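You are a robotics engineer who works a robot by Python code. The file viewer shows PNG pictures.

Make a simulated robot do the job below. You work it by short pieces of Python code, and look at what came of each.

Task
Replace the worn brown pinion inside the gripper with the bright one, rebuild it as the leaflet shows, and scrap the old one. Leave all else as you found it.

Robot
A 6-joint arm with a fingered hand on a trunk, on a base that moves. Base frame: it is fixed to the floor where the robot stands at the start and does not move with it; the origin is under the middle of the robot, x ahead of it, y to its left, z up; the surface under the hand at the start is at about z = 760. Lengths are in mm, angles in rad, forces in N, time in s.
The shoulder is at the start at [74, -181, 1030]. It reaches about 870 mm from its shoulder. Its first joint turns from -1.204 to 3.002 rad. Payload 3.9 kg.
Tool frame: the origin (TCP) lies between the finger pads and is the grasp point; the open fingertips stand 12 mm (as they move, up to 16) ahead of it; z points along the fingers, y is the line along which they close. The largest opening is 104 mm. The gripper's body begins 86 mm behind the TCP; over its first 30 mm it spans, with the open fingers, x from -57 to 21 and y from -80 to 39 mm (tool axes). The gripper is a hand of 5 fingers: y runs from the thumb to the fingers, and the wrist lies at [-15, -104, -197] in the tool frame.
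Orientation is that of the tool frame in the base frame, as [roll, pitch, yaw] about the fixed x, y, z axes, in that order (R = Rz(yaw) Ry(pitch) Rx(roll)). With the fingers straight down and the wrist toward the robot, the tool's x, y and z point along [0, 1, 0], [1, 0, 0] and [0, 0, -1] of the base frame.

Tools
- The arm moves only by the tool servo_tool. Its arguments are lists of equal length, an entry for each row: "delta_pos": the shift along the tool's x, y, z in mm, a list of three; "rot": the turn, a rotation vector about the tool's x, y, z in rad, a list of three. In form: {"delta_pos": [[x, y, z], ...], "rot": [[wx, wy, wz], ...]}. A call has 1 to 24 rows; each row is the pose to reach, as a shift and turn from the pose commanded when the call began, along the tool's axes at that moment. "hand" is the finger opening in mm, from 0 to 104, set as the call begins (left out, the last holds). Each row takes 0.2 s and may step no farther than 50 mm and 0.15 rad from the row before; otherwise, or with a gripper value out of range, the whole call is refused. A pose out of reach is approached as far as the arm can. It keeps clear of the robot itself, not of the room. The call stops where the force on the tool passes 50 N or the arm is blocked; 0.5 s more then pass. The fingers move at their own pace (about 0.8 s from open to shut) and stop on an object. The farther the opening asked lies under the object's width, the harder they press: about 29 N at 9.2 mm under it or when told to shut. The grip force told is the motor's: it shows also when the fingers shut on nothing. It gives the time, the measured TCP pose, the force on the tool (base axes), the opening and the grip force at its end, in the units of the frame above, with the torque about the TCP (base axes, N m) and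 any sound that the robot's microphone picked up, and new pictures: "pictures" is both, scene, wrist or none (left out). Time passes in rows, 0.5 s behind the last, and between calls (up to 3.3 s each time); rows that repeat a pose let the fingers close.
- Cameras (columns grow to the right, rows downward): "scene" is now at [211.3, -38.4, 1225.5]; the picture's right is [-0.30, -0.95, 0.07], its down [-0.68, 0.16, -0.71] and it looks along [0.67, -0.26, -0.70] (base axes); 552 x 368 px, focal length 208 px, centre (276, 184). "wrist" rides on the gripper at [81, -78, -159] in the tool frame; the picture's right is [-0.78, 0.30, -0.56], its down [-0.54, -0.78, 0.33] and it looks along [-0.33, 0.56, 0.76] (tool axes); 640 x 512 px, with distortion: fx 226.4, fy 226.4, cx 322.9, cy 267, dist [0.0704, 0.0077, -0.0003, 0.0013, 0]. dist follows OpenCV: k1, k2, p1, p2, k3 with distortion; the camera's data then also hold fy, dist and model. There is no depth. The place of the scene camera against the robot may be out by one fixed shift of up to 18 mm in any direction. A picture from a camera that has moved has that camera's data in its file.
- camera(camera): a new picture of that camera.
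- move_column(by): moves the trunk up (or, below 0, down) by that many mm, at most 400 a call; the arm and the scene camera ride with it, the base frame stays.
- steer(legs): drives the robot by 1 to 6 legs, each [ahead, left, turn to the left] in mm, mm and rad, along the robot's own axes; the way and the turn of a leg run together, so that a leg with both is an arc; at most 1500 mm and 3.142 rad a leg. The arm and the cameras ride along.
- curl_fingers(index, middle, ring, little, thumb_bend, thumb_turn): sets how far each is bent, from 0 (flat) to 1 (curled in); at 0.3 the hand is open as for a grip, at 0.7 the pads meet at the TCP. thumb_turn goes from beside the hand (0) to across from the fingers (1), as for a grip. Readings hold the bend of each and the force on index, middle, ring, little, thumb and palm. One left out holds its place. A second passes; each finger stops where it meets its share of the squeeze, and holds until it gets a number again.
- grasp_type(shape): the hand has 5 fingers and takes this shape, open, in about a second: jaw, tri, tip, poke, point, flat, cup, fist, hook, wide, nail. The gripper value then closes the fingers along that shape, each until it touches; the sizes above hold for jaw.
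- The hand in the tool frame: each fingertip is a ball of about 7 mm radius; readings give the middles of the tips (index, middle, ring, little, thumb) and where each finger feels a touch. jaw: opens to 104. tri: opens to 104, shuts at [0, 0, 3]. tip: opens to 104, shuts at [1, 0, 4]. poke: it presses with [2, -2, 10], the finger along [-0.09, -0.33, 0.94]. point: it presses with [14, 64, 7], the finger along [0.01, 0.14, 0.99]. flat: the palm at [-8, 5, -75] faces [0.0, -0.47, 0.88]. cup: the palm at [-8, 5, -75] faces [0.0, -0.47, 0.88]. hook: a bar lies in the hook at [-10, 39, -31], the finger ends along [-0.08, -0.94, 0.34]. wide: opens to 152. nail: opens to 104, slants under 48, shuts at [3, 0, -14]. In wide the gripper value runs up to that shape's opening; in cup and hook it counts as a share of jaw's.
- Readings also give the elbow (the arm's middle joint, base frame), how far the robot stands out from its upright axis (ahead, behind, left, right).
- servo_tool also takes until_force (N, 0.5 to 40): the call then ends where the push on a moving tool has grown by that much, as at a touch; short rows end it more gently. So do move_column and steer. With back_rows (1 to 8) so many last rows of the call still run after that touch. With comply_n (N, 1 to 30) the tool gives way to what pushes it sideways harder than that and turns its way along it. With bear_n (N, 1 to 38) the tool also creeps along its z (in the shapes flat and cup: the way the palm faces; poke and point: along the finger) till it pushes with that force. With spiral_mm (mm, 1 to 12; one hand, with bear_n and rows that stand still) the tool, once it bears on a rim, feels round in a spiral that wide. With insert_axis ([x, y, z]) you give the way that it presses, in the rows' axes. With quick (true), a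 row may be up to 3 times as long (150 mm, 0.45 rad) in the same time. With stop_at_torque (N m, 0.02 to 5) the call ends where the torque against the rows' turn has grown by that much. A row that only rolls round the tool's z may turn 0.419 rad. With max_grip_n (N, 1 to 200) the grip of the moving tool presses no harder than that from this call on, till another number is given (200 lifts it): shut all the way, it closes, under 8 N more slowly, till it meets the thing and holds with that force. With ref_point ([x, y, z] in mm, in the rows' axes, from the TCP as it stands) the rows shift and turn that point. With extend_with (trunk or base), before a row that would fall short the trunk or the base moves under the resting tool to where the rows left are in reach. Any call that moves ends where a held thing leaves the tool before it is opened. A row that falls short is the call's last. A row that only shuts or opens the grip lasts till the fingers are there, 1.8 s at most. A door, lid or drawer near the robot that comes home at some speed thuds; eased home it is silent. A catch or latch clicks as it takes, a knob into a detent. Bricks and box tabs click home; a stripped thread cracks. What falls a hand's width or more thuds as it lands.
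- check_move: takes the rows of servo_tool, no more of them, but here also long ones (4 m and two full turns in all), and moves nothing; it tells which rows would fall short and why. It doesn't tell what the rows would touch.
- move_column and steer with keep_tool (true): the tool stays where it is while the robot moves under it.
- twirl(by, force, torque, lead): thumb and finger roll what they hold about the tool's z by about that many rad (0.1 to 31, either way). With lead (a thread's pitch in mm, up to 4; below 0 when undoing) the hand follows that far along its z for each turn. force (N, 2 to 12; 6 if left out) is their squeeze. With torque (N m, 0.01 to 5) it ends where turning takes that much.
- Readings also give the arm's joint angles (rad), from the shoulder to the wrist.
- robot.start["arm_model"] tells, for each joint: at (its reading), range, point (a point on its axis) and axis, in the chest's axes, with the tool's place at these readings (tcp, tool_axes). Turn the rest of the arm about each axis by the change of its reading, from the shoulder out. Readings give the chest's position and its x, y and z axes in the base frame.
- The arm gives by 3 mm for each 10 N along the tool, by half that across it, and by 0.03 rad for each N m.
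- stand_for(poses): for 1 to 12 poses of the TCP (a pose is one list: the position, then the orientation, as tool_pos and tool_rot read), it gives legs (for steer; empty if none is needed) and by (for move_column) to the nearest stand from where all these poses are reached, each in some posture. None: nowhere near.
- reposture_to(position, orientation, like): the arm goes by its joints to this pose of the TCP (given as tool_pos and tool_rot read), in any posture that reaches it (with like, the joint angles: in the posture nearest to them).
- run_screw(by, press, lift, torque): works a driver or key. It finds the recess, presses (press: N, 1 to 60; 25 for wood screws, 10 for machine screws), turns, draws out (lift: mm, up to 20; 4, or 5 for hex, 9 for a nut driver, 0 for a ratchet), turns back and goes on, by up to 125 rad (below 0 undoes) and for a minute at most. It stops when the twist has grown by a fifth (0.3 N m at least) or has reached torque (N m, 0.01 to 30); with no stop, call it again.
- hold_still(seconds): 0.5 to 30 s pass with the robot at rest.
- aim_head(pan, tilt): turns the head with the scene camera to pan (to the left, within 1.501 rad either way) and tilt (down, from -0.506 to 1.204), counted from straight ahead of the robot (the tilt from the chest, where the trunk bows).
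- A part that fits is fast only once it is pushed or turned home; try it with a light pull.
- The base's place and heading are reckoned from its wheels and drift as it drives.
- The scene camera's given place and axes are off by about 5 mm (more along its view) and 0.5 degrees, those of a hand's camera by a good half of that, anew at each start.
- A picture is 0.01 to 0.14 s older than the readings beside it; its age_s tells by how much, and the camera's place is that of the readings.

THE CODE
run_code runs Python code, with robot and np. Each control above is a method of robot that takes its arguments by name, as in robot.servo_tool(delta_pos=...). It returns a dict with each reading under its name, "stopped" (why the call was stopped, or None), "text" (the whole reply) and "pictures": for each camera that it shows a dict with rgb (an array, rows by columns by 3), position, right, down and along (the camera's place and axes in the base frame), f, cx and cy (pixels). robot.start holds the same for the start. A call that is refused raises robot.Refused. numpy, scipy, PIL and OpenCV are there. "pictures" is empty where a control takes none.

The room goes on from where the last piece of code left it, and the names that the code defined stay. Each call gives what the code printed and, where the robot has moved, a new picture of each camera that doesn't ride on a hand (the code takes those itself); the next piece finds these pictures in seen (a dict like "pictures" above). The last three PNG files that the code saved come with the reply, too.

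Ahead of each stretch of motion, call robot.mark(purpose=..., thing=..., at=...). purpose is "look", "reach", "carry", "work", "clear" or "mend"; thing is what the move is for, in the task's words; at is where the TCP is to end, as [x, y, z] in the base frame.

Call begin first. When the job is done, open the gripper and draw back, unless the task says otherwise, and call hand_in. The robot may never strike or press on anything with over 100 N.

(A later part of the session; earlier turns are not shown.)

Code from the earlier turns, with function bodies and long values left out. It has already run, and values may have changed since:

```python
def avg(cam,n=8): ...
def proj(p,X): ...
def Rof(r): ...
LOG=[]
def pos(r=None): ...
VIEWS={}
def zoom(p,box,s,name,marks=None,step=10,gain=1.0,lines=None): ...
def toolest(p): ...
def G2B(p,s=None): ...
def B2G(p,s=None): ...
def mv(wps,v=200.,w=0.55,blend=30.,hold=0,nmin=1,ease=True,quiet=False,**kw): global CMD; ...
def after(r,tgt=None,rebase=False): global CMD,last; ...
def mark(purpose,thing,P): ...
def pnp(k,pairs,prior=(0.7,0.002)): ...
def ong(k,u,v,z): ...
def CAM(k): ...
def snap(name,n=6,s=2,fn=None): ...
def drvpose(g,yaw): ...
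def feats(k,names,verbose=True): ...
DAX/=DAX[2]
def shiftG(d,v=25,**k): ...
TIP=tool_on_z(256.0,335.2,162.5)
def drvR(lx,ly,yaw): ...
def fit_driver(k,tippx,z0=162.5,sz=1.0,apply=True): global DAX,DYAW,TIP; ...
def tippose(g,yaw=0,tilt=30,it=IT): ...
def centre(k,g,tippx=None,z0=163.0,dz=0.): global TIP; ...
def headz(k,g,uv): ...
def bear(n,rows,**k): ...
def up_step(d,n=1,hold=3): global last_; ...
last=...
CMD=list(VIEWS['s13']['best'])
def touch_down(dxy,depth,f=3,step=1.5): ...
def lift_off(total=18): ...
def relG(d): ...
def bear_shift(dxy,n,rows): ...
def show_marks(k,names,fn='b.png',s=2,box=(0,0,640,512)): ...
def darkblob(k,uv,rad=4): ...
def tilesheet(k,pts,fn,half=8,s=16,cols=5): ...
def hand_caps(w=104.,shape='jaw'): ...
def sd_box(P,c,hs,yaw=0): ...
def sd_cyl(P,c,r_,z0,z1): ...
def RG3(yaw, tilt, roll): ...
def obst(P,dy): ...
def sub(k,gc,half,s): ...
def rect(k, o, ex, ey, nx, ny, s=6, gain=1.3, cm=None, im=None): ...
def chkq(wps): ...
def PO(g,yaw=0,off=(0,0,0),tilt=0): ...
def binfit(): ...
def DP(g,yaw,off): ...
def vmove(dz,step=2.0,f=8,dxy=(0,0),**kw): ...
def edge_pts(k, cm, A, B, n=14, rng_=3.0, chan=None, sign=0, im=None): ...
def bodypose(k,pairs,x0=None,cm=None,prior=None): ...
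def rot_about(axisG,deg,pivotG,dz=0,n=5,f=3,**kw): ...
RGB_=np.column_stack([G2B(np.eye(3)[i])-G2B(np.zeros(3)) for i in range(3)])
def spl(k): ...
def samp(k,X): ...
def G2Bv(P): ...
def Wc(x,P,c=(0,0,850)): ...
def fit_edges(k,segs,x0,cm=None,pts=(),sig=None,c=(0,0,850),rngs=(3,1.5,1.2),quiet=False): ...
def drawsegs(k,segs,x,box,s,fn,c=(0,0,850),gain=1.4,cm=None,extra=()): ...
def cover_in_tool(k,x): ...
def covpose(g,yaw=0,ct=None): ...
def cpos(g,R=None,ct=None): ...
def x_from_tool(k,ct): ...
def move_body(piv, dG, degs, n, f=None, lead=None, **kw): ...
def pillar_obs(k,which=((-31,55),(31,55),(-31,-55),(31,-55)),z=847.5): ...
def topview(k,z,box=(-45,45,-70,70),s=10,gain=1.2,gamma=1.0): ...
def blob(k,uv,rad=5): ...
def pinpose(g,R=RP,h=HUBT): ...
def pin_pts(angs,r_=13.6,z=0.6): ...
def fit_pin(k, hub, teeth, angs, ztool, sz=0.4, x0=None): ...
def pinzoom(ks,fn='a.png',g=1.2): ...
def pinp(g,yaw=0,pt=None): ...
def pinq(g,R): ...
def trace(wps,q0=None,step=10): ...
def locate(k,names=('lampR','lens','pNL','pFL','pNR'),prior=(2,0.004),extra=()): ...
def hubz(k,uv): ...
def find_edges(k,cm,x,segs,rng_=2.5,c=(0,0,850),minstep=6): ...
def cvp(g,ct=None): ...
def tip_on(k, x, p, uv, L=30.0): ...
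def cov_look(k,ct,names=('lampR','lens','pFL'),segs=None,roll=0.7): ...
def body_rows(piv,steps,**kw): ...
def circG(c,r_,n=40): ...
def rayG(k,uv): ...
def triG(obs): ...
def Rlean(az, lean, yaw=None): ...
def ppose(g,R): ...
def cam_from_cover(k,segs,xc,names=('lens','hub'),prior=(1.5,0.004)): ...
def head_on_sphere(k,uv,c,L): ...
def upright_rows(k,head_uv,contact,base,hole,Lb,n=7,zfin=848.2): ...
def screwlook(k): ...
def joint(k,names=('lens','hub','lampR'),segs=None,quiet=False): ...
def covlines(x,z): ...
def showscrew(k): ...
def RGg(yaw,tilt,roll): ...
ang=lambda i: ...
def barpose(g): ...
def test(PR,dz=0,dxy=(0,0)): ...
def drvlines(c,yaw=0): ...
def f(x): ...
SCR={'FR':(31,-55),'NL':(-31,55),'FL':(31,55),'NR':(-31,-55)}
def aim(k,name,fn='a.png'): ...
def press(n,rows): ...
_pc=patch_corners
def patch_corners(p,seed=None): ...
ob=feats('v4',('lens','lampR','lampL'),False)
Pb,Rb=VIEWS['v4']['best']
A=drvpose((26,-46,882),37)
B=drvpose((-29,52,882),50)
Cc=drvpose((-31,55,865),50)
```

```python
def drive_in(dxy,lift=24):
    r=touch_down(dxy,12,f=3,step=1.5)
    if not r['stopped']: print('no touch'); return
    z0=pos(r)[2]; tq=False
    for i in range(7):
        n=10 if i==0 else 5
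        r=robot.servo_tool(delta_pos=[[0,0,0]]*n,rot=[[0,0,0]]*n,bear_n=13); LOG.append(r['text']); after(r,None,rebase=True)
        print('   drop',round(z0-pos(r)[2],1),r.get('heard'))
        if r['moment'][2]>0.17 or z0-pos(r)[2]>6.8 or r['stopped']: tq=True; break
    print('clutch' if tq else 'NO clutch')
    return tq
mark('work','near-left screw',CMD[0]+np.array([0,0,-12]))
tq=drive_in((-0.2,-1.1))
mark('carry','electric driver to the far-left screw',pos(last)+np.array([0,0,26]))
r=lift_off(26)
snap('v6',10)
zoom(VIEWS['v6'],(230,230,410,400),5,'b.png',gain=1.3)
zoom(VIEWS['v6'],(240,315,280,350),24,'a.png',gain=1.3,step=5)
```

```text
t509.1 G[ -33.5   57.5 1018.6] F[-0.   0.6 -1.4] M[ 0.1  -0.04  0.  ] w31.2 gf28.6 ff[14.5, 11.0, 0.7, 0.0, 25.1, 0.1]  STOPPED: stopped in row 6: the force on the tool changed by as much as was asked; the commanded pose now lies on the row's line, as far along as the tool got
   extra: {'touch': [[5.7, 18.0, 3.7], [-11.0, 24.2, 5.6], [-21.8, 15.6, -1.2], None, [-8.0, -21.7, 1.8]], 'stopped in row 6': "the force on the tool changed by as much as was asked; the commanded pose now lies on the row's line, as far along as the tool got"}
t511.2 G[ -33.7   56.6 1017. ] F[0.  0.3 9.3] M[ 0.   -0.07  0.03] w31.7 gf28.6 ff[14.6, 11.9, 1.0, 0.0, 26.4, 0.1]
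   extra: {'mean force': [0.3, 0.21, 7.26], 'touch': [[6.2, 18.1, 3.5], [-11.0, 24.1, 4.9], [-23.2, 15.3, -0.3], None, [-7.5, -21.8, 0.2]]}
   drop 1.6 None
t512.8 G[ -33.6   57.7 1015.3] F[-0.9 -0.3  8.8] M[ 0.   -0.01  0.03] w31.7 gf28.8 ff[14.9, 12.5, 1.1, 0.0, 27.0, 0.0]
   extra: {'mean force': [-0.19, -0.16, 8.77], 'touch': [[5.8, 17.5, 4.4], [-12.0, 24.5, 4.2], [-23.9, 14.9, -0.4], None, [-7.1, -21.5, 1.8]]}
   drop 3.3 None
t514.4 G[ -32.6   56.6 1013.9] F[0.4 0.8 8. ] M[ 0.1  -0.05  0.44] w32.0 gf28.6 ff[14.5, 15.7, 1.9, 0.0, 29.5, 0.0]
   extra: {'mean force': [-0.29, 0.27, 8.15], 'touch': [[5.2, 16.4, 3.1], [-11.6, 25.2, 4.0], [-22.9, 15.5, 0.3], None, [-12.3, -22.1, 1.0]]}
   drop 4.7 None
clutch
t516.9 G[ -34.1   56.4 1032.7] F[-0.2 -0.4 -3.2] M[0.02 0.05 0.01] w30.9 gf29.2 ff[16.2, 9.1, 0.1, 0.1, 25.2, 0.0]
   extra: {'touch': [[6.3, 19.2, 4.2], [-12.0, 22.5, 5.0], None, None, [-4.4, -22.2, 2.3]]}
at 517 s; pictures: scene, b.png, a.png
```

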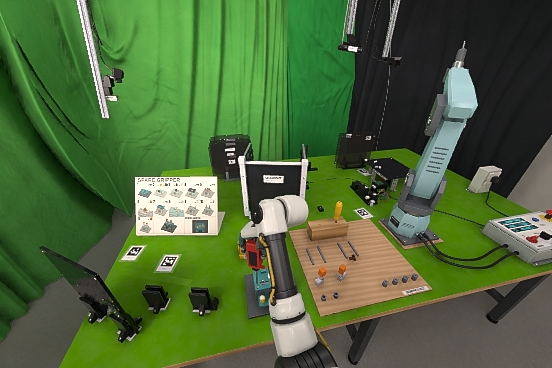

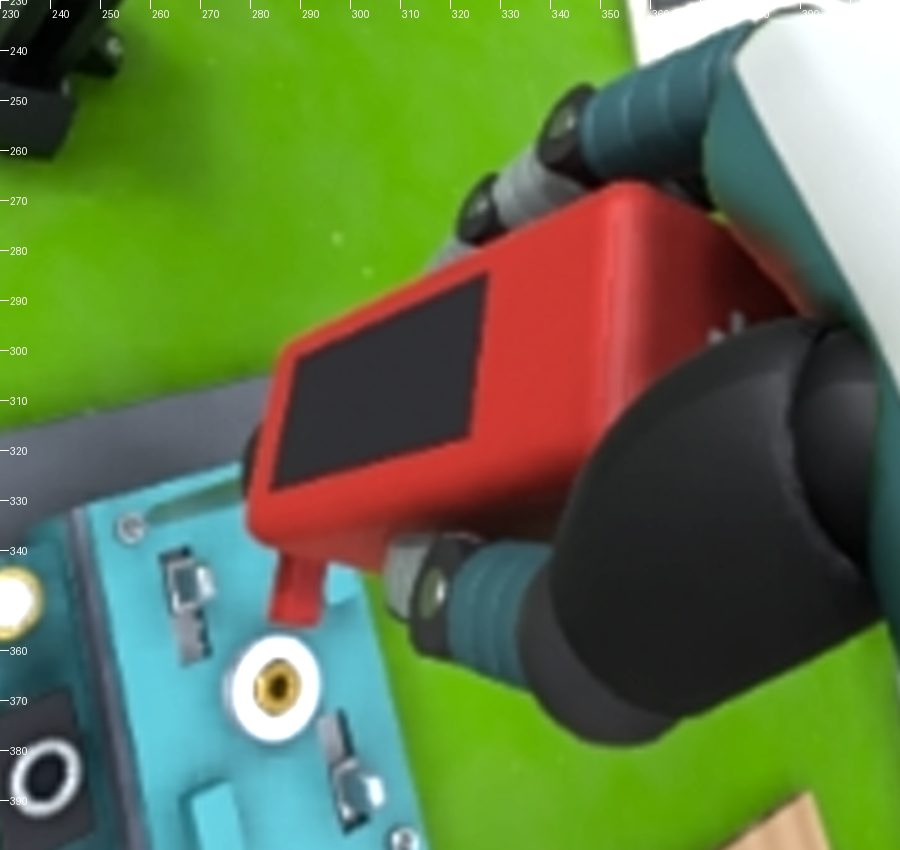

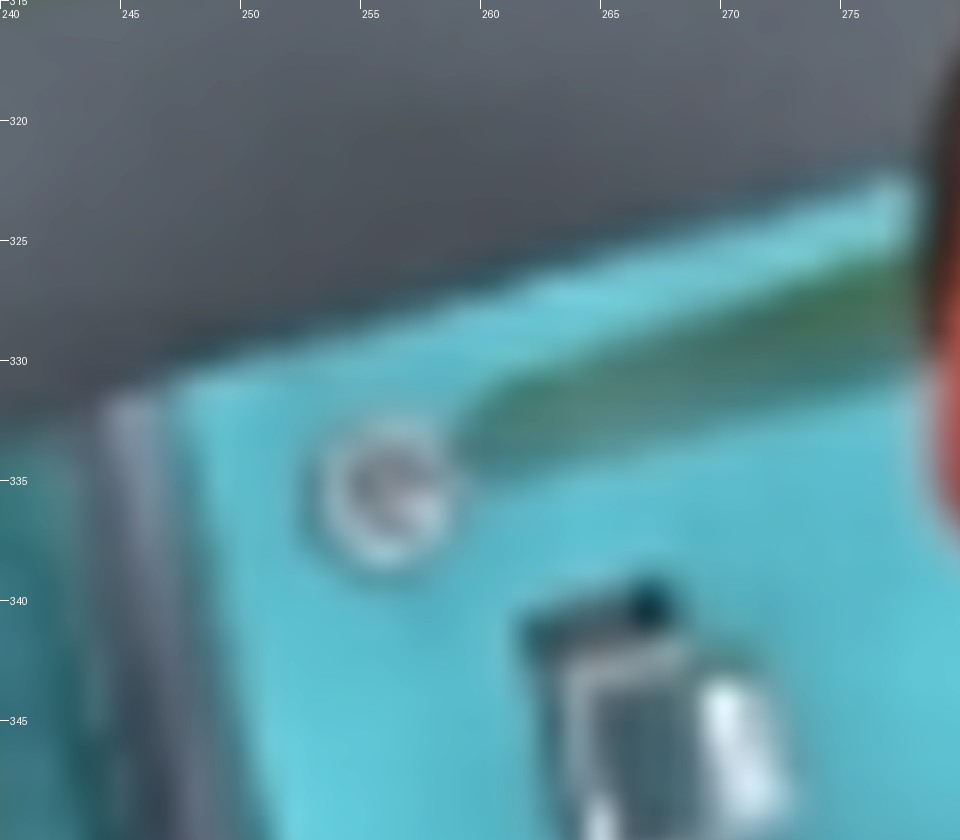

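```python
x=fit_driver('v6',(260.0,333.2),z0=159.0,sz=1.5)
A=drvpose((-26,55,876),50); B=drvpose((27,55,876),45); Cc=drvpose((31,55,865),45)
print(chkq([A,B,Cc]))
mark('carry','electric driver to the far-left screw',Cc[0])
mv([A,B,Cc],v=90,w=0.5,blend=6)
o=aim('v7','FL')
```

```text
driver tip [ -1.7   1.  158.1] lean [0.004 0.013] yaw -12.5 res 0.7 tip px [260.  333.2]
(True, '')
t518.5 G[  30.    57.1 1022.9] err [-0.1 -0.3 -0.2] [-5. -5. -0.] F[-0.   0.1 -3.1] M[ 0.03 -0.04 -0.03] w30.4 gf28.8 ff[14.5, 10.5, 0.4, 0.1, 25.3, 0.0]
   extra: {'touch': [[6.1, 18.9, 4.7], [-11.7, 22.8, 4.9], [-22.1, 15.1, -0.3], None, [-6.1, -22.6, 2.4]]}
v7 d [-0.14  0.07 -0.34] [ 0.4 -0.2 -0.2] res 0.25 G [  29.64   57.92 1022.18]
tip [ 31.21  54.93 864.13] off [-0.21  0.07 -4.63] n 3
at 518 s; pictures: scene, a.png
```

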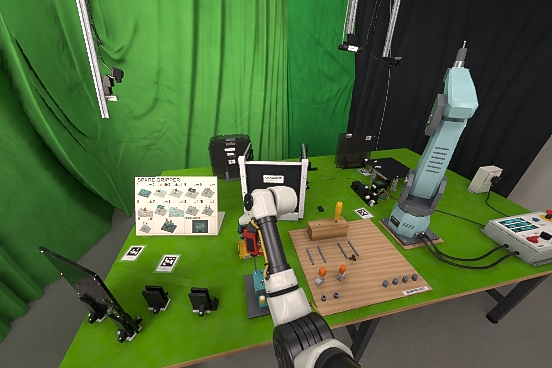

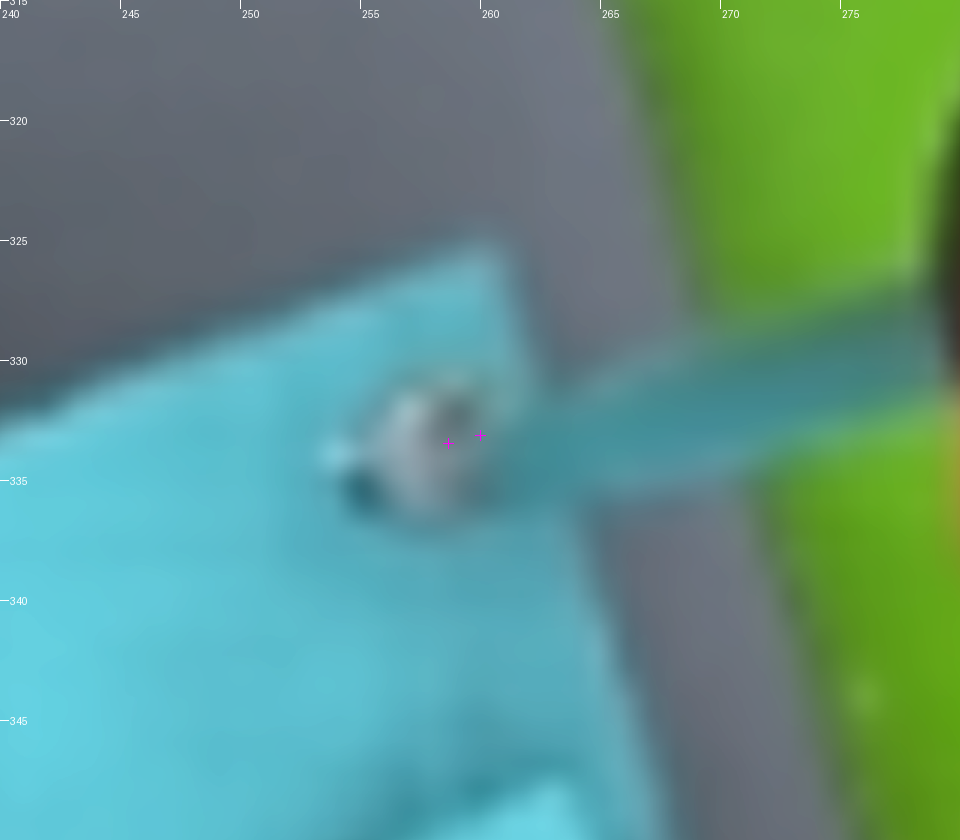

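```python
x=fit_driver('v7',(260.2,334.2),z0=158.5,sz=1.5)
Pb,Rb=VIEWS['v7']['best']; o=np.array([31,55,859.5])-B2G(Pb+Rb@TIP); print(o.round(2))
if np.hypot(o[0],o[1])<2.5:
    mark('work','far-left screw',CMD[0]+np.array([0,0,-10]))
    tq=drive_in((o[0],o[1]))
    mark('carry','electric driver to the near-right screw',pos(last)+np.array([0,0,26]))
    r=lift_off(26)
    snap('v8',10)
    zoom(VIEWS['v8'],(230,230,410,400),5,'b.png',gain=1.3)
    zoom(VIEWS['v8'],(240,315,280,350),24,'a.png',gain=1.3,step=5)
```

```text
driver tip [ -2.7  -0.2 158. ] lean [0.004 0.002] yaw -15.5 res 1.1 tip px [260.2 334.3]
[-0.04  1.64 -4.69]
t520.0 G[  30.4   59.6 1019.2] F[ 0.5  0.8 -3.3] M[ 0.05 -0.    0.  ] w30.4 gf29.4 ff[14.1, 11.3, 0.7, 0.1, 25.5, 0.0]  STOPPED: stopped in row 5: the force on the tool changed by as much as was asked; the commanded pose now lies on the row's line, as far along as the tool got
   extra: {'touch': [[5.2, 17.4, 3.8], [-11.9, 24.3, 5.2], [-21.9, 16.6, 0.0], None, [-6.6, -20.9, 1.5]], 'stopped in row 5': "the force on the tool changed by as much as was asked; the commanded pose now lies on the row's line, as far along as the tool got"}
t522.3 G[  31.4   60.2 1016.3] F[-0.1 -0.   9.5] M[-0.06 -0.   -0.01] w30.4 gf29.1 ff[16.4, 10.5, 0.6, 0.1, 27.3, 0.1]
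   extra: {'mean force': [0.32, 0.23, 7.94], 'touch': [[5.8, 18.2, 4.2], [-12.5, 24.3, 4.9], [-22.5, 16.5, 0.2], None, [-8.1, -22.1, 2.2]]}
   drop 2.9 None
t523.5 G[  31.6   59.6 1015.2] F[-0.5  0.1  8.9] M[-0.01  0.01 -0.01] w30.4 gf28.9 ff[16.3, 10.5, 0.5, 0.0, 27.2, 0.1]
   extra: {'mean force': [0.05, 0.02, 9.48], 'touch': [[5.9, 18.1, 3.6], [-12.0, 24.1, 5.0], [-22.0, 15.9, 0.2], None, [-6.9, -21.8, 2.1]]}
   drop 4.0 None
t525.1 G[  31.8   59.8 1013.9] F[-0.9  0.7  9.9] M[-0.03 -0.02  0.32] w30.4 gf28.4 ff[15.5, 12.9, 0.7, 0.0, 28.4, 0.0]
   extra: {'mean force': [0.03, -0.27, 9.14], 'touch': [[5.6, 16.8, 4.1], [-10.8, 24.8, 4.7], [-22.7, 15.6, 0.2], None, [-9.1, -21.3, 1.8]]}
   drop 5.3 None
clutch
t527.6 G[  30.8   59.3 1031.7] F[ 0.5 -0.  -3.1] M[0.02 0.04 0.  ] w30.4 gf28.7 ff[15.2, 10.0, 0.5, 0.0, 25.1, 0.1]
   extra: {'touch': [[7.2, 18.6, 3.9], [-11.3, 23.5, 4.9], [-20.7, 15.7, -0.6], None, [-5.4, -21.1, 1.9]]}
at 528 s; pictures: scene, b.png, a.png
```

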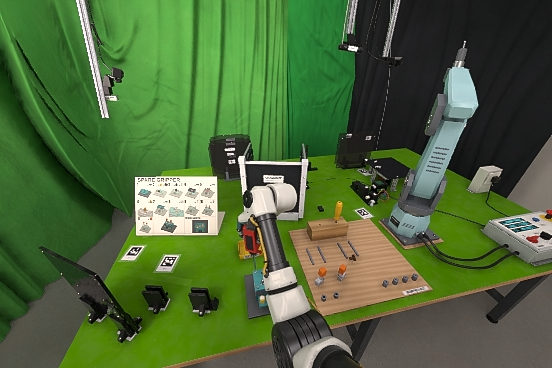

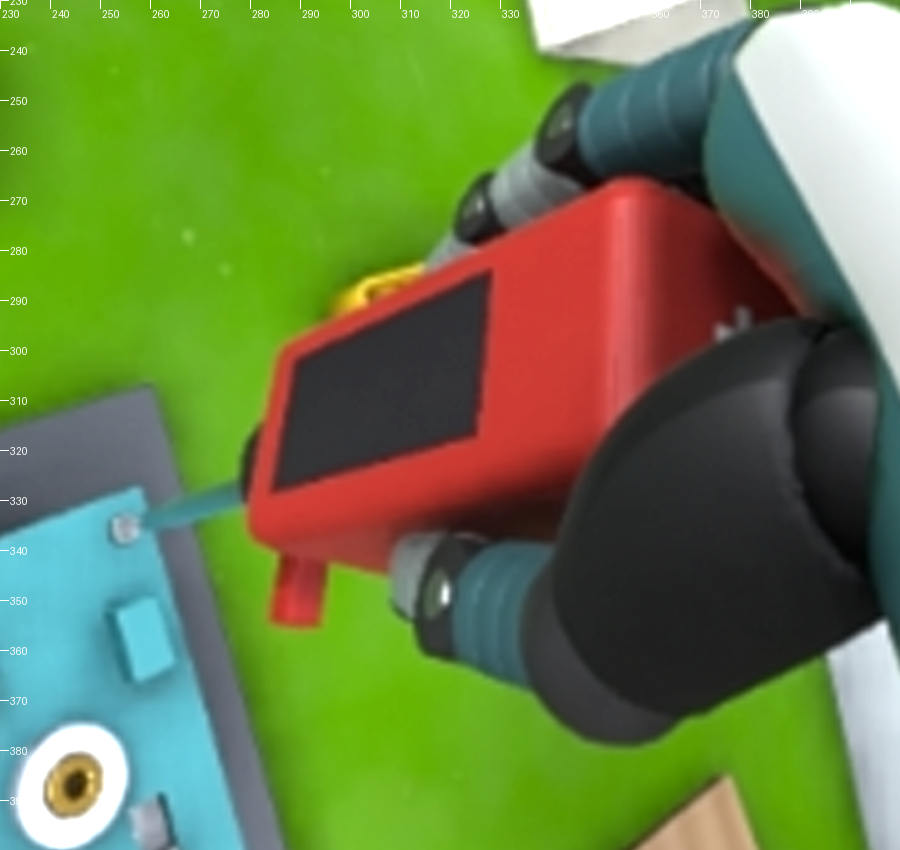

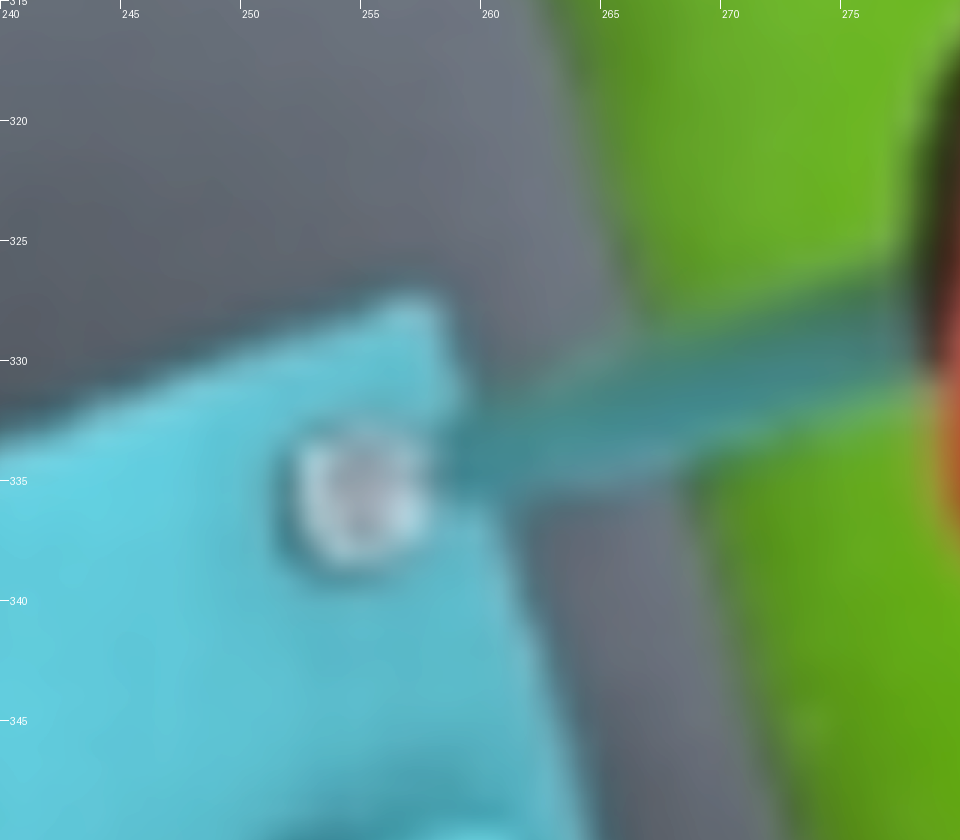

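```python
x=fit_driver('v8',(259.0,334.4),z0=158.0,sz=1.5)
A=drvpose((25,45,879),44); B=drvpose((-28,-50,879),35); Cc=drvpose((-31,-55,865),35)
print(chkq([A,B,Cc]))
mark('carry','electric driver to the near-right screw',Cc[0])
mv([A,B,Cc],v=110,w=0.5,blend=6)
o=aim('v9','NR')
```

```text
driver tip [ -1.   -1.1 157.4] lean [ 0.009 -0.002] yaw -13.7 res 1.1 tip px [259.  334.3]
(True, '')
t529.5 G[ -33.9  -52.4 1022.8] err [-2.1  0.2  0.4] [-0.  4.  1.] F[ 0.4  0.9 -3.1] M[-0.01  0.01  0.  ] w30.4 gf29.5 ff[13.8, 11.7, 0.9, 0.0, 25.7, 0.1]
   extra: {'touch': [[6.4, 18.8, 4.6], [-10.8, 23.9, 5.2], [-21.9, 16.0, 0.1], None, [-6.9, -21.5, 1.2]]}
v9 d [ 0.7  -0.83 -0.18] [-1.4 -1.1 -0.3] res 0.34 G [ -33.18  -52.85 1023.04]
tip [-32.89 -55.31 865.62] off [ 1.89  0.31 -6.12] n 3
at 530 s; pictures: scene, a.png
```

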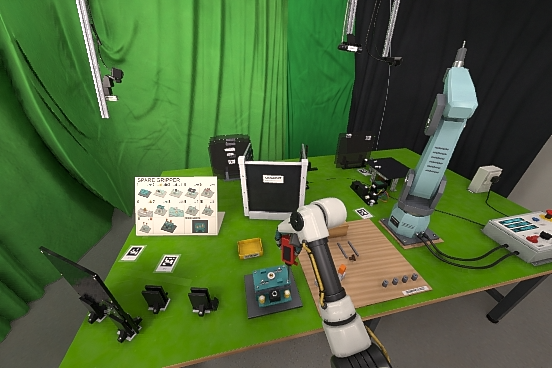

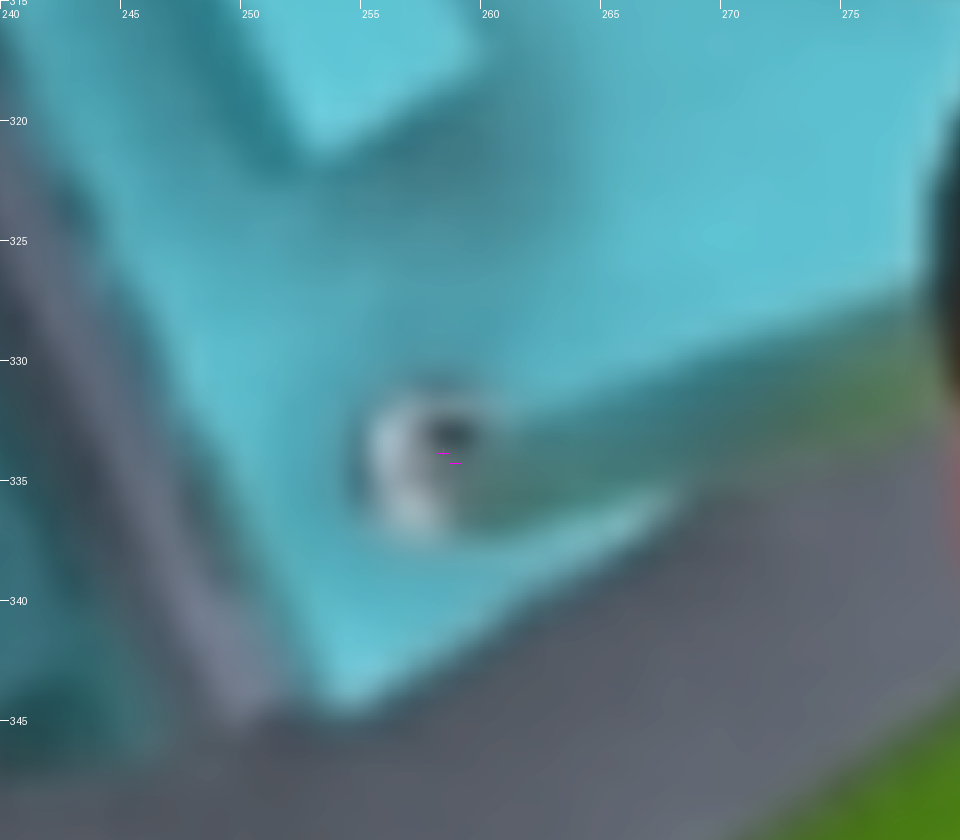

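```python
x=fit_driver('v9',(259.4,335.5),z0=157.8,sz=1.5)
Pb,Rb=VIEWS['v9']['best']; hdG=ong('v9',258.4,334.3,859.5); o=hdG-B2G(Pb+Rb@TIP); print(hdG.round(2),o.round(2))
mark('work','near-right screw',CMD[0]+np.array([0,0,-11]))
vmove(-2.5,1.25,0,dxy=(o[0],o[1]))
o=aim('v10','NR')
```

```text
driver tip [ -2.3  -2.1 157.4] lean [ 0.007 -0.009] yaw -16.1 res 0.7 tip px [259.5 335.5]
[-31.32 -55.42 859.5 ] [ 1.68  1.57 -6.14]
t530.3 G[ -31.2  -51.3 1020.3] err [-1.1 -0.2  0.4] [1. 6. 1.] F[ 0.4 -0.2 -3.4] M[ 0.03 -0.01  0.01] w30.4 gf28.8 ff[13.8, 11.7, 1.0, 0.0, 25.8, 0.1]
   extra: {'touch': [[5.9, 17.9, 4.9], [-10.8, 24.0, 5.3], [-22.1, 16.0, 0.1], None, [-6.9, -20.4, 1.9]]}
v10 d [ 0.54 -0.34 -0.24] [-0.8 -0.8  0. ] res 0.47 G [ -30.55  -50.97 1019.87]
tip [-30.54 -54.96 862.46] off [-0.46 -0.04 -2.96] n 3
at 530 s; pictures: scene, a.png
```

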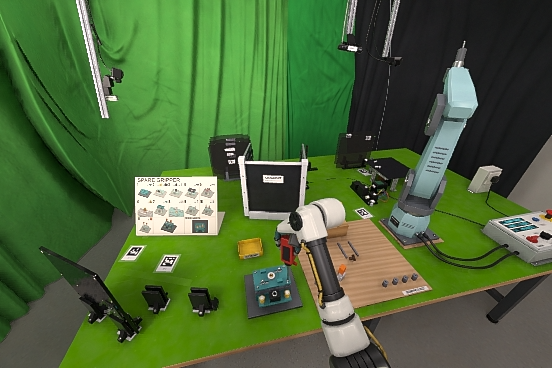

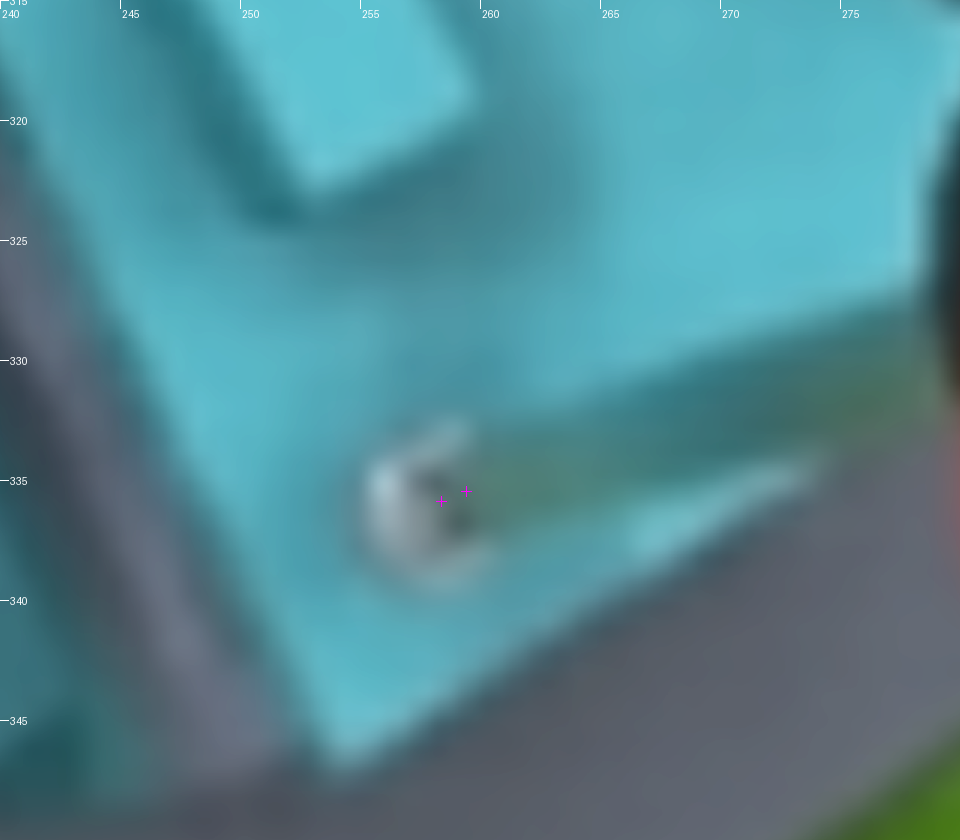

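```python
tq=drive_in((-0.5,-0.1))
mark('carry','electric driver back to its block',pos(last)+np.array([0,0,30]))
r=lift_off(32)
snap('v11',10)
zoom(VIEWS['v11'],(150,200,410,400),4,'b.png',gain=1.3)
Ss=avg('scene'); u=np.ravel(proj(Ss,G2B(np.array([0,0,860.]))))
zoom(Ss,(u[0]-30,u[1]-25,u[0]+30,u[1]+25),16,'a.png')
```

```text
t531.5 G[ -29.7  -51.4 1018.5] F[-0.1 -0.7 -1.7] M[-0.    0.01  0.  ] w30.4 gf28.6 ff[14.7, 10.9, 0.6, 0.1, 25.9, 0.0]  STOPPED: stopped in row 3: the force on the tool changed by as much as was asked; the commanded pose now lies on the row's line, as far along as the tool got
   extra: {'touch': [[6.9, 19.5, 4.1], [-11.3, 24.2, 5.0], [-22.1, 15.1, 0.3], None, [-5.9, -21.3, 2.5]], 'stopped in row 3': "the force on the tool changed by as much as was asked; the commanded pose now lies on the row's line, as far along as the tool got"}
t533.7 G[ -30.   -52.5 1015.9] F[-0.2 -0.   8.1] M[-0.04  0.03  0.  ] w30.7 gf28.7 ff[14.7, 11.9, 0.8, 0.0, 27.3, 0.0]
   extra: {'mean force': [-0.16, -0.14, 7.66], 'touch': [[6.2, 19.3, 3.3], [-10.5, 24.3, 5.0], [-21.7, 16.4, -0.4], None, [-6.5, -20.8, 1.6]]}
   drop 2.6 None
t534.9 G[ -30.2  -51.8 1015.4] F[ 0.5 -0.7  9.7] M[-0.07  0.04  0.02] w30.7 gf29.4 ff[14.7, 11.9, 0.8, 0.1, 27.4, 0.0]
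   extra: {'mean force': [-0.15, -0.03, 8.55], 'touch': [[7.2, 19.0, 4.2], [-11.2, 23.8, 5.1], [-21.7, 16.6, 0.1], None, [-6.7, -21.1, 1.4]]}
   drop 3.1 None
t536.1 G[ -31.   -51.2 1012.7] F[-0.6  0.1  7.8] M[-0.06  0.05 -0.01] w30.7 gf29.1 ff[14.7, 12.1, 0.8, 0.0, 27.2, 0.0]
   extra: {'mean force': [-0.06, 0.28, 8.51], 'touch': [[6.9, 19.4, 3.7], [-11.0, 23.8, 4.7], [-22.0, 15.9, 0.1], None, [-7.2, -20.7, 1.7]]}
   drop 5.8 None
t537.7 G[ -31.4  -51.5 1014. ] F[-1.5  0.4  9.1] M[-0.06  0.04  0.48] w31.7 gf28.9 ff[14.7, 15.1, 1.1, 0.0, 30.8, 0.1]
   extra: {'mean force': [-0.67, 0.01, 9.77], 'touch': [[6.5, 18.3, 4.4], [-12.1, 23.3, 5.7], [-22.1, 14.8, 0.0], None, [-7.8, -22.0, 1.4]]}
   drop 4.5 None
clutch
t540.0 G[ -30.9  -52.6 1039.4] F[-0.2 -0.9 -3.8] M[ 0.02 -0.01 -0.01] w30.3 gf28.8 ff[16.0, 9.1, 1.2, 0.1, 25.2, 0.0]
   extra: {'touch': [[4.7, 18.5, 4.0], [-11.9, 22.9, 5.4], [-22.1, 16.3, 0.4], None, [-6.1, -21.7, 3.2]]}
at 540 s; pictures: scene, b.png, a.png
```

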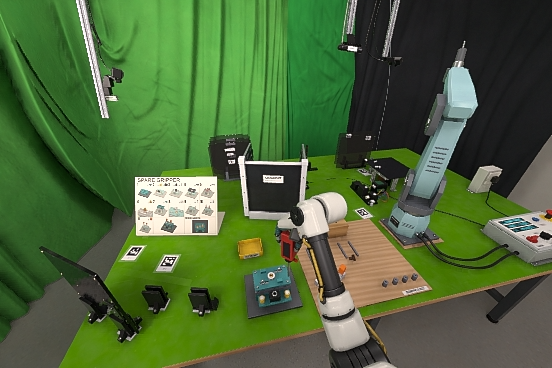

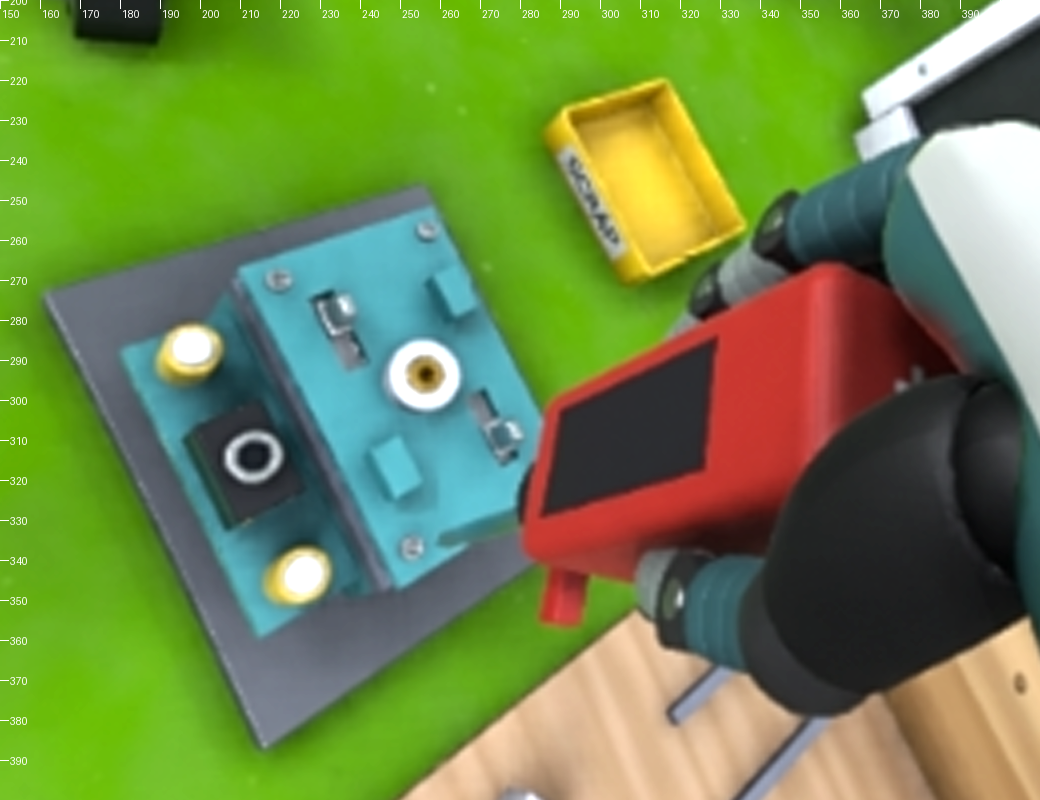

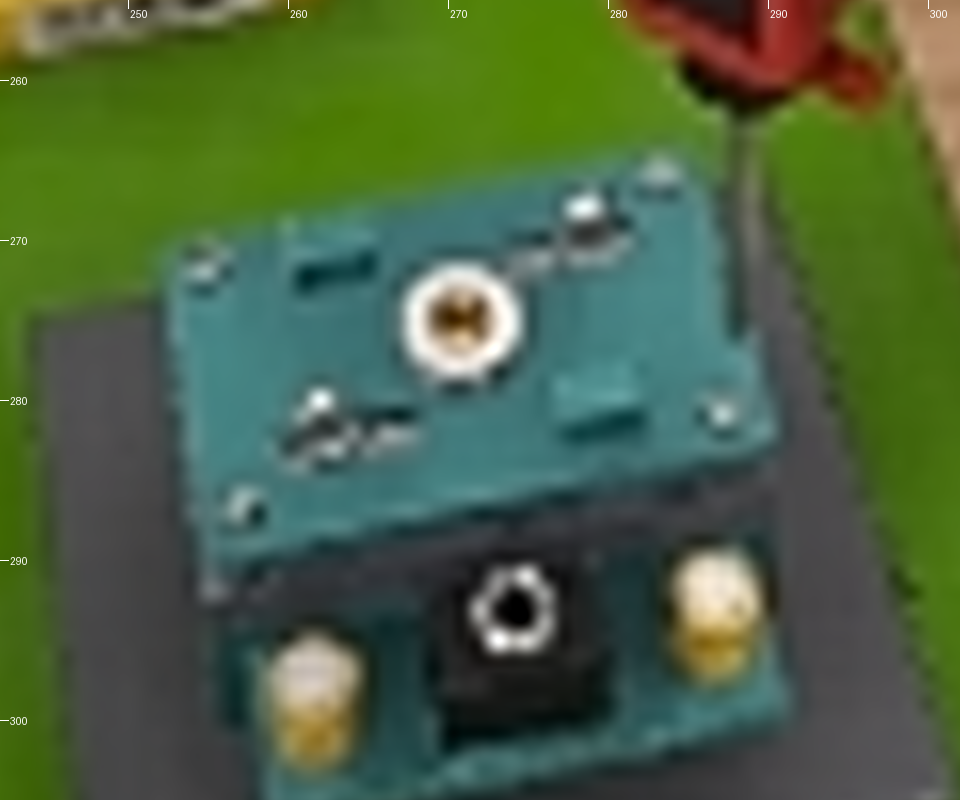

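```python
A=drvpose((-5,-120,884),25); B=drvpose((88,-304,872),-15)
print(chkq([A,B]))
mark('carry','electric driver back to its block',B[0])
mv([A,B],v=170,w=0.55,blend=30)
snap('w1',10)
zoom(VIEWS['w1'],(240,315,280,350),24,'a.png',gain=1.1,step=5)
if not last['stopped']:
    hd=last['robot x, y, heading'][2]
    mark('carry','electric driver back to its block',pos(last)+150*np.array([np.cos(hd),np.sin(hd),0]))
    r=robot.steer(legs=[[150,0,0]]); after(r,None,rebase=True); print(r['robot x, y, heading'],r['chest position'])
    snap('w2',10)
    zoom(VIEWS['w2'],(225,305,290,360),15,'b.png',gain=1.1,step=5)
```

```text
(True, '')
t542.8 G[  89.7 -301.1 1026.4] err [ 0.2 -0.3 -3. ] [-3.  2. -2.] F[-0.4  0.4 -3.3] M[ 0.01 -0.01  0.  ] w30.2 gf28.9 ff[14.4, 10.5, 1.7, 0.0, 25.1, 0.0]
   extra: {'touch': [[5.4, 17.6, 4.2], [-12.0, 23.3, 4.8], [-22.2, 15.2, 1.3], None, [-8.2, -20.7, 2.6]]}
t545.1 G[ 238.7 -284.1 1025.9] F[ 0.4  0.5 -3.7] M[-0.   -0.04  0.01] w30.3 gf28.8 ff[14.7, 10.5, 0.7, 0.0, 25.1, 0.0]
   extra: {'touch': [[6.6, 17.3, 4.1], [-10.6, 23.0, 5.1], [-20.8, 15.0, 0.7], None, [-4.9, -22.8, 1.5]]}
[368.0, 143.8, -0.098] [338.4, 140.1, 1338.8]
at 545 s; pictures: scene, a.png, b.png
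```

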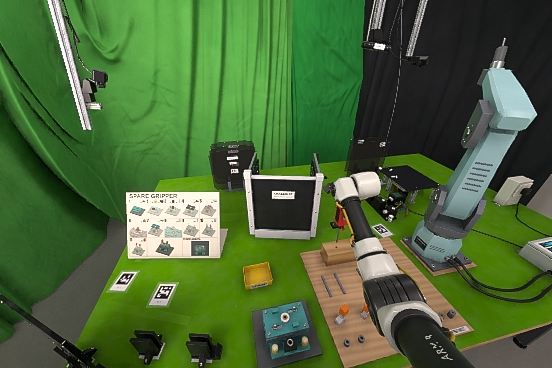

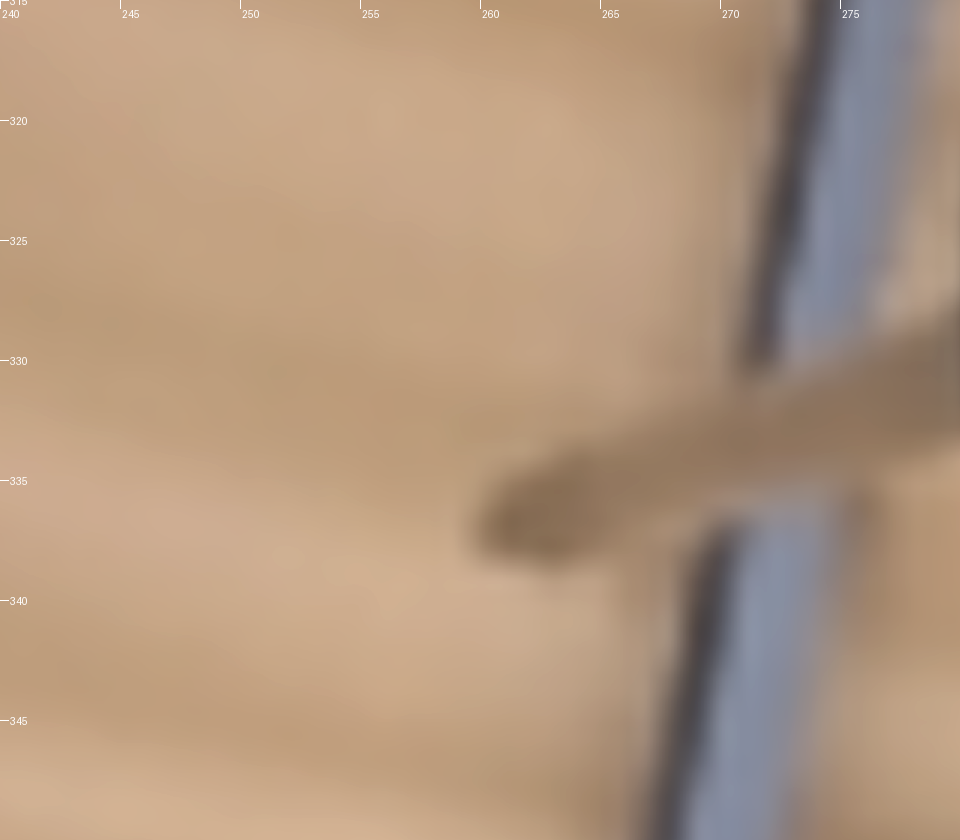

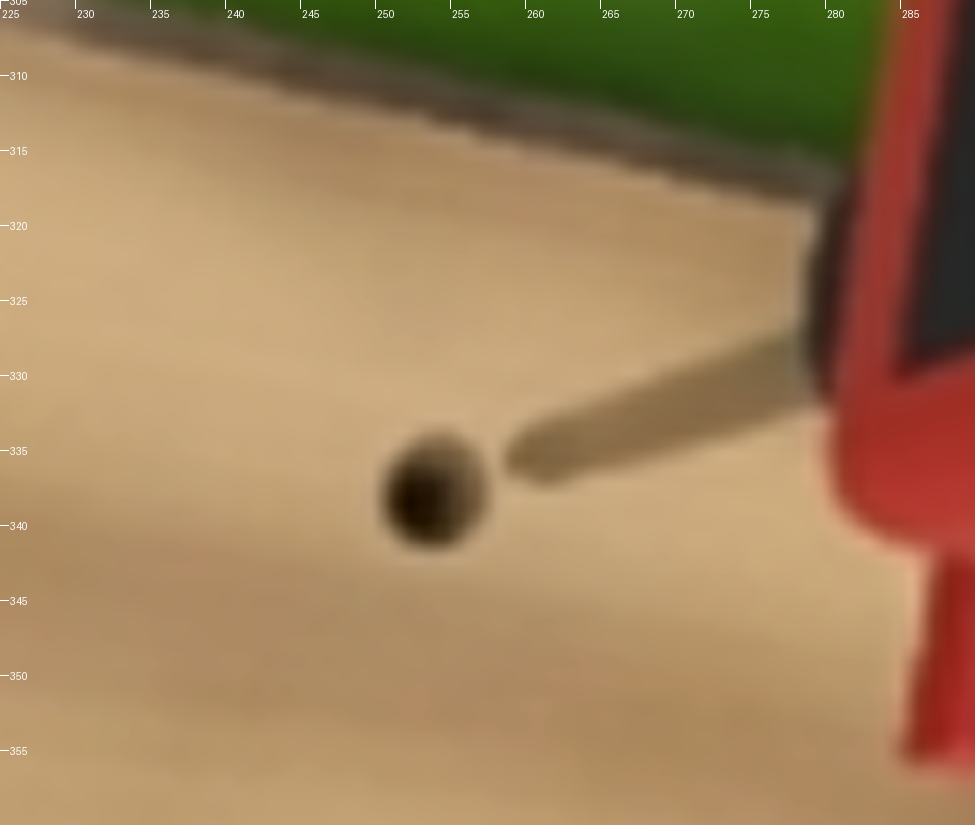

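```python
x=fit_driver('w2',(259.4,335.7),z0=157.5,sz=1.5)
Pt,Rt=toolest(VIEWS['w2']); tp=B2G(Pt+Rt@TIP); hl=ong('w2',254.0,337.7,837.8); print('tip',tp.round(1),'hole',hl.round(1),'axis',(RGB_.T@Rt@DAX).round(3))
err=B2G(CMD[0]+CMD[1]@TIP)-tp; print(err.round(2))
tg=hl+err
A=drvpose((tg[0],tg[1],855),DYAW); B=drvpose((tg[0],tg[1],843),DYAW)
mark('carry','electric driver back to its block',B[0]+np.array([0,0,-68]))
mv([A,B],v=50,blend=4)
snap('w3',8)
Pt,Rt=toolest(VIEWS['w3']); cm=CAM('w3'); t3=B2G(Pt+Rt@TIP); print(t3.round(1))
zoom(VIEWS['w3'],(240,315,280,350),24,'a.png',gain=1.1,step=5,marks=proj(cm,[Pt+Rt@TIP,G2B(np.array([t3[0],t3[1],837.8]))]))
```

```text
driver tip [ -2.3  -2.4 157.1] lean [ 0.001 -0.008] yaw -14.9 res 1.0 tip px [259.5 335.7]
tip [ 236.6 -287.2  870. ] hole [ 237.9 -290.9  837.8] axis [-0.002 -0.009 -1.   ]
[-0.07 -0.4  -1.2 ]
t546.3 G[ 238.1 -288.1 1001.6] err [-1.5  1.   1.4] [1. 1. 2.] F[ 0.5  0.3 -2.6] M[ 0.01  0.03 -0.01] w30.3 gf28.8 ff[14.9, 10.4, 0.7, 0.0, 24.9, 0.1]
   extra: {'touch': [[6.4, 18.6, 4.4], [-11.3, 22.7, 5.2], [-21.2, 14.2, 0.0], None, [-6.6, -21.7, 2.0]]}
[ 236.4 -289.6  843.7]
at 546 s; pictures: scene, a.png
```

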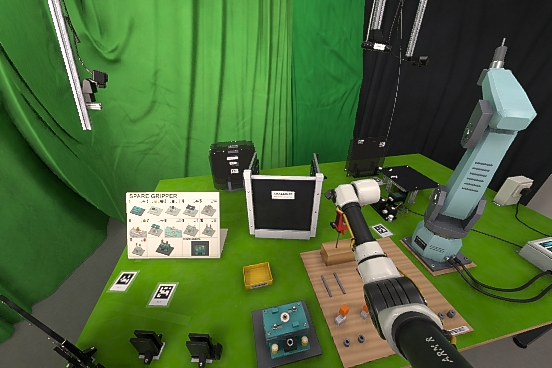

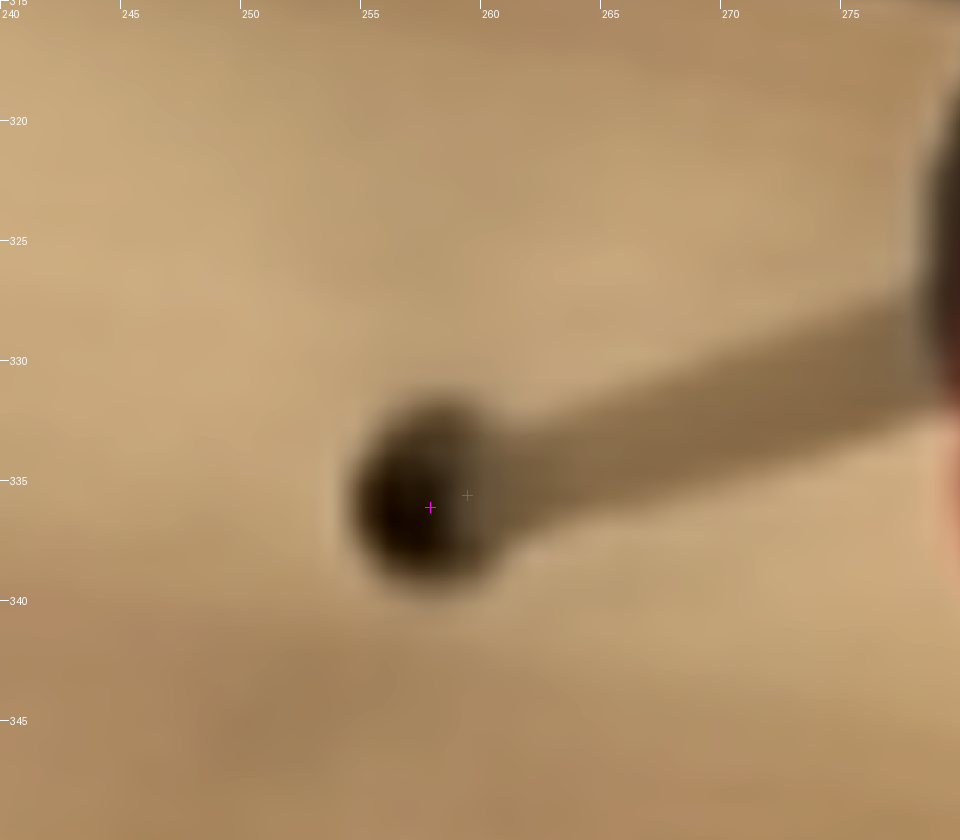

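```python
mark('carry','electric driver back to its block',CMD[0]+np.array([0,0,-69]))
r=vmove(-74,4.0,3,dxy=(0.7,-0.4))
print(B2G(pos(last)+Rof(last)@TIP).round(1))
snap('w4',6); zoom(VIEWS['w4'],(230,230,410,400),5,'b.png',gain=1.3)
```

```text
t550.4 G[ 240.6 -289.5  940.1] F[ 0.1  1.9 -4.3] M[ 0.04 -0.02 -0.01] w30.2 gf29.1 ff[16.0, 10.2, 0.5, 0.1, 25.2, 0.0]  STOPPED: stopped in row 18: the force on the tool changed by as much as was asked; the commanded pose now lies on the row's line, as far along as the tool got
   extra: {'touch': [[6.4, 17.7, 4.2], [-11.8, 22.5, 5.3], [-22.3, 16.1, 0.0], None, [-6.8, -22.1, 2.0]], 'stopped in row 18': "the force on the tool changed by as much as was asked; the commanded pose now lies on the row's line, as far along as the tool got"}
[ 238.4 -291.4  783. ]
at 550 s; pictures: scene, b.png
```

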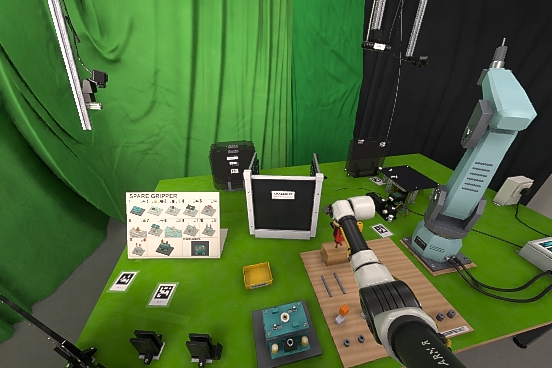

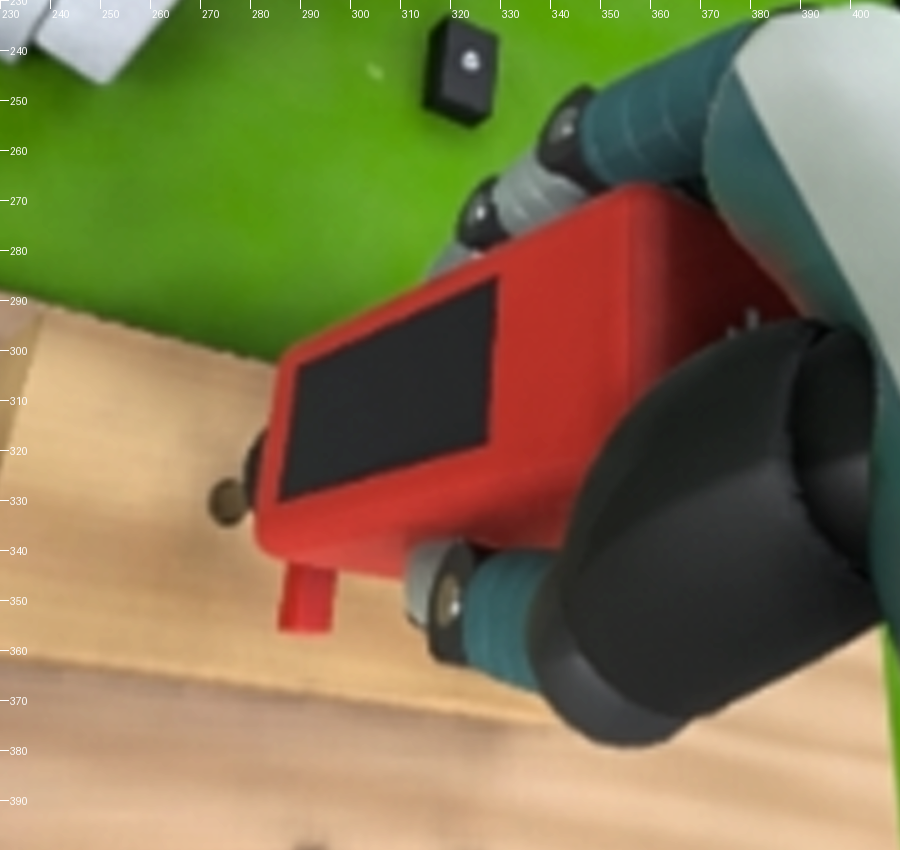

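```python
r=vmove(-13,2.6,4.5,dxy=(0,0.9))
print(B2G(pos(last)+Rof(last)@TIP).round(1))
```

```text
t552.0 G[ 240.8 -288.6  931.8] F[ 0.  -0.6 -1.3] M[-0.02  0.03  0.  ] w30.7 gf28.6 ff[16.4, 10.3, 1.1, 0.0, 26.3, 0.0]  STOPPED: stopped in row 5: the force on the tool changed by as much as was asked; the commanded pose now lies on the row's line, as far along as the tool got
   extra: {'touch': [[6.2, 18.5, 4.3], [-11.4, 23.6, 4.9], [-21.9, 15.7, 1.5], None, [-5.7, -21.1, 2.1]], 'stopped in row 5': "the force on the tool changed by as much as was asked; the commanded pose now lies on the row's line, as far along as the tool got"}
[ 238.4 -290.9  774.7]
at 552 s; pictures: scene
```

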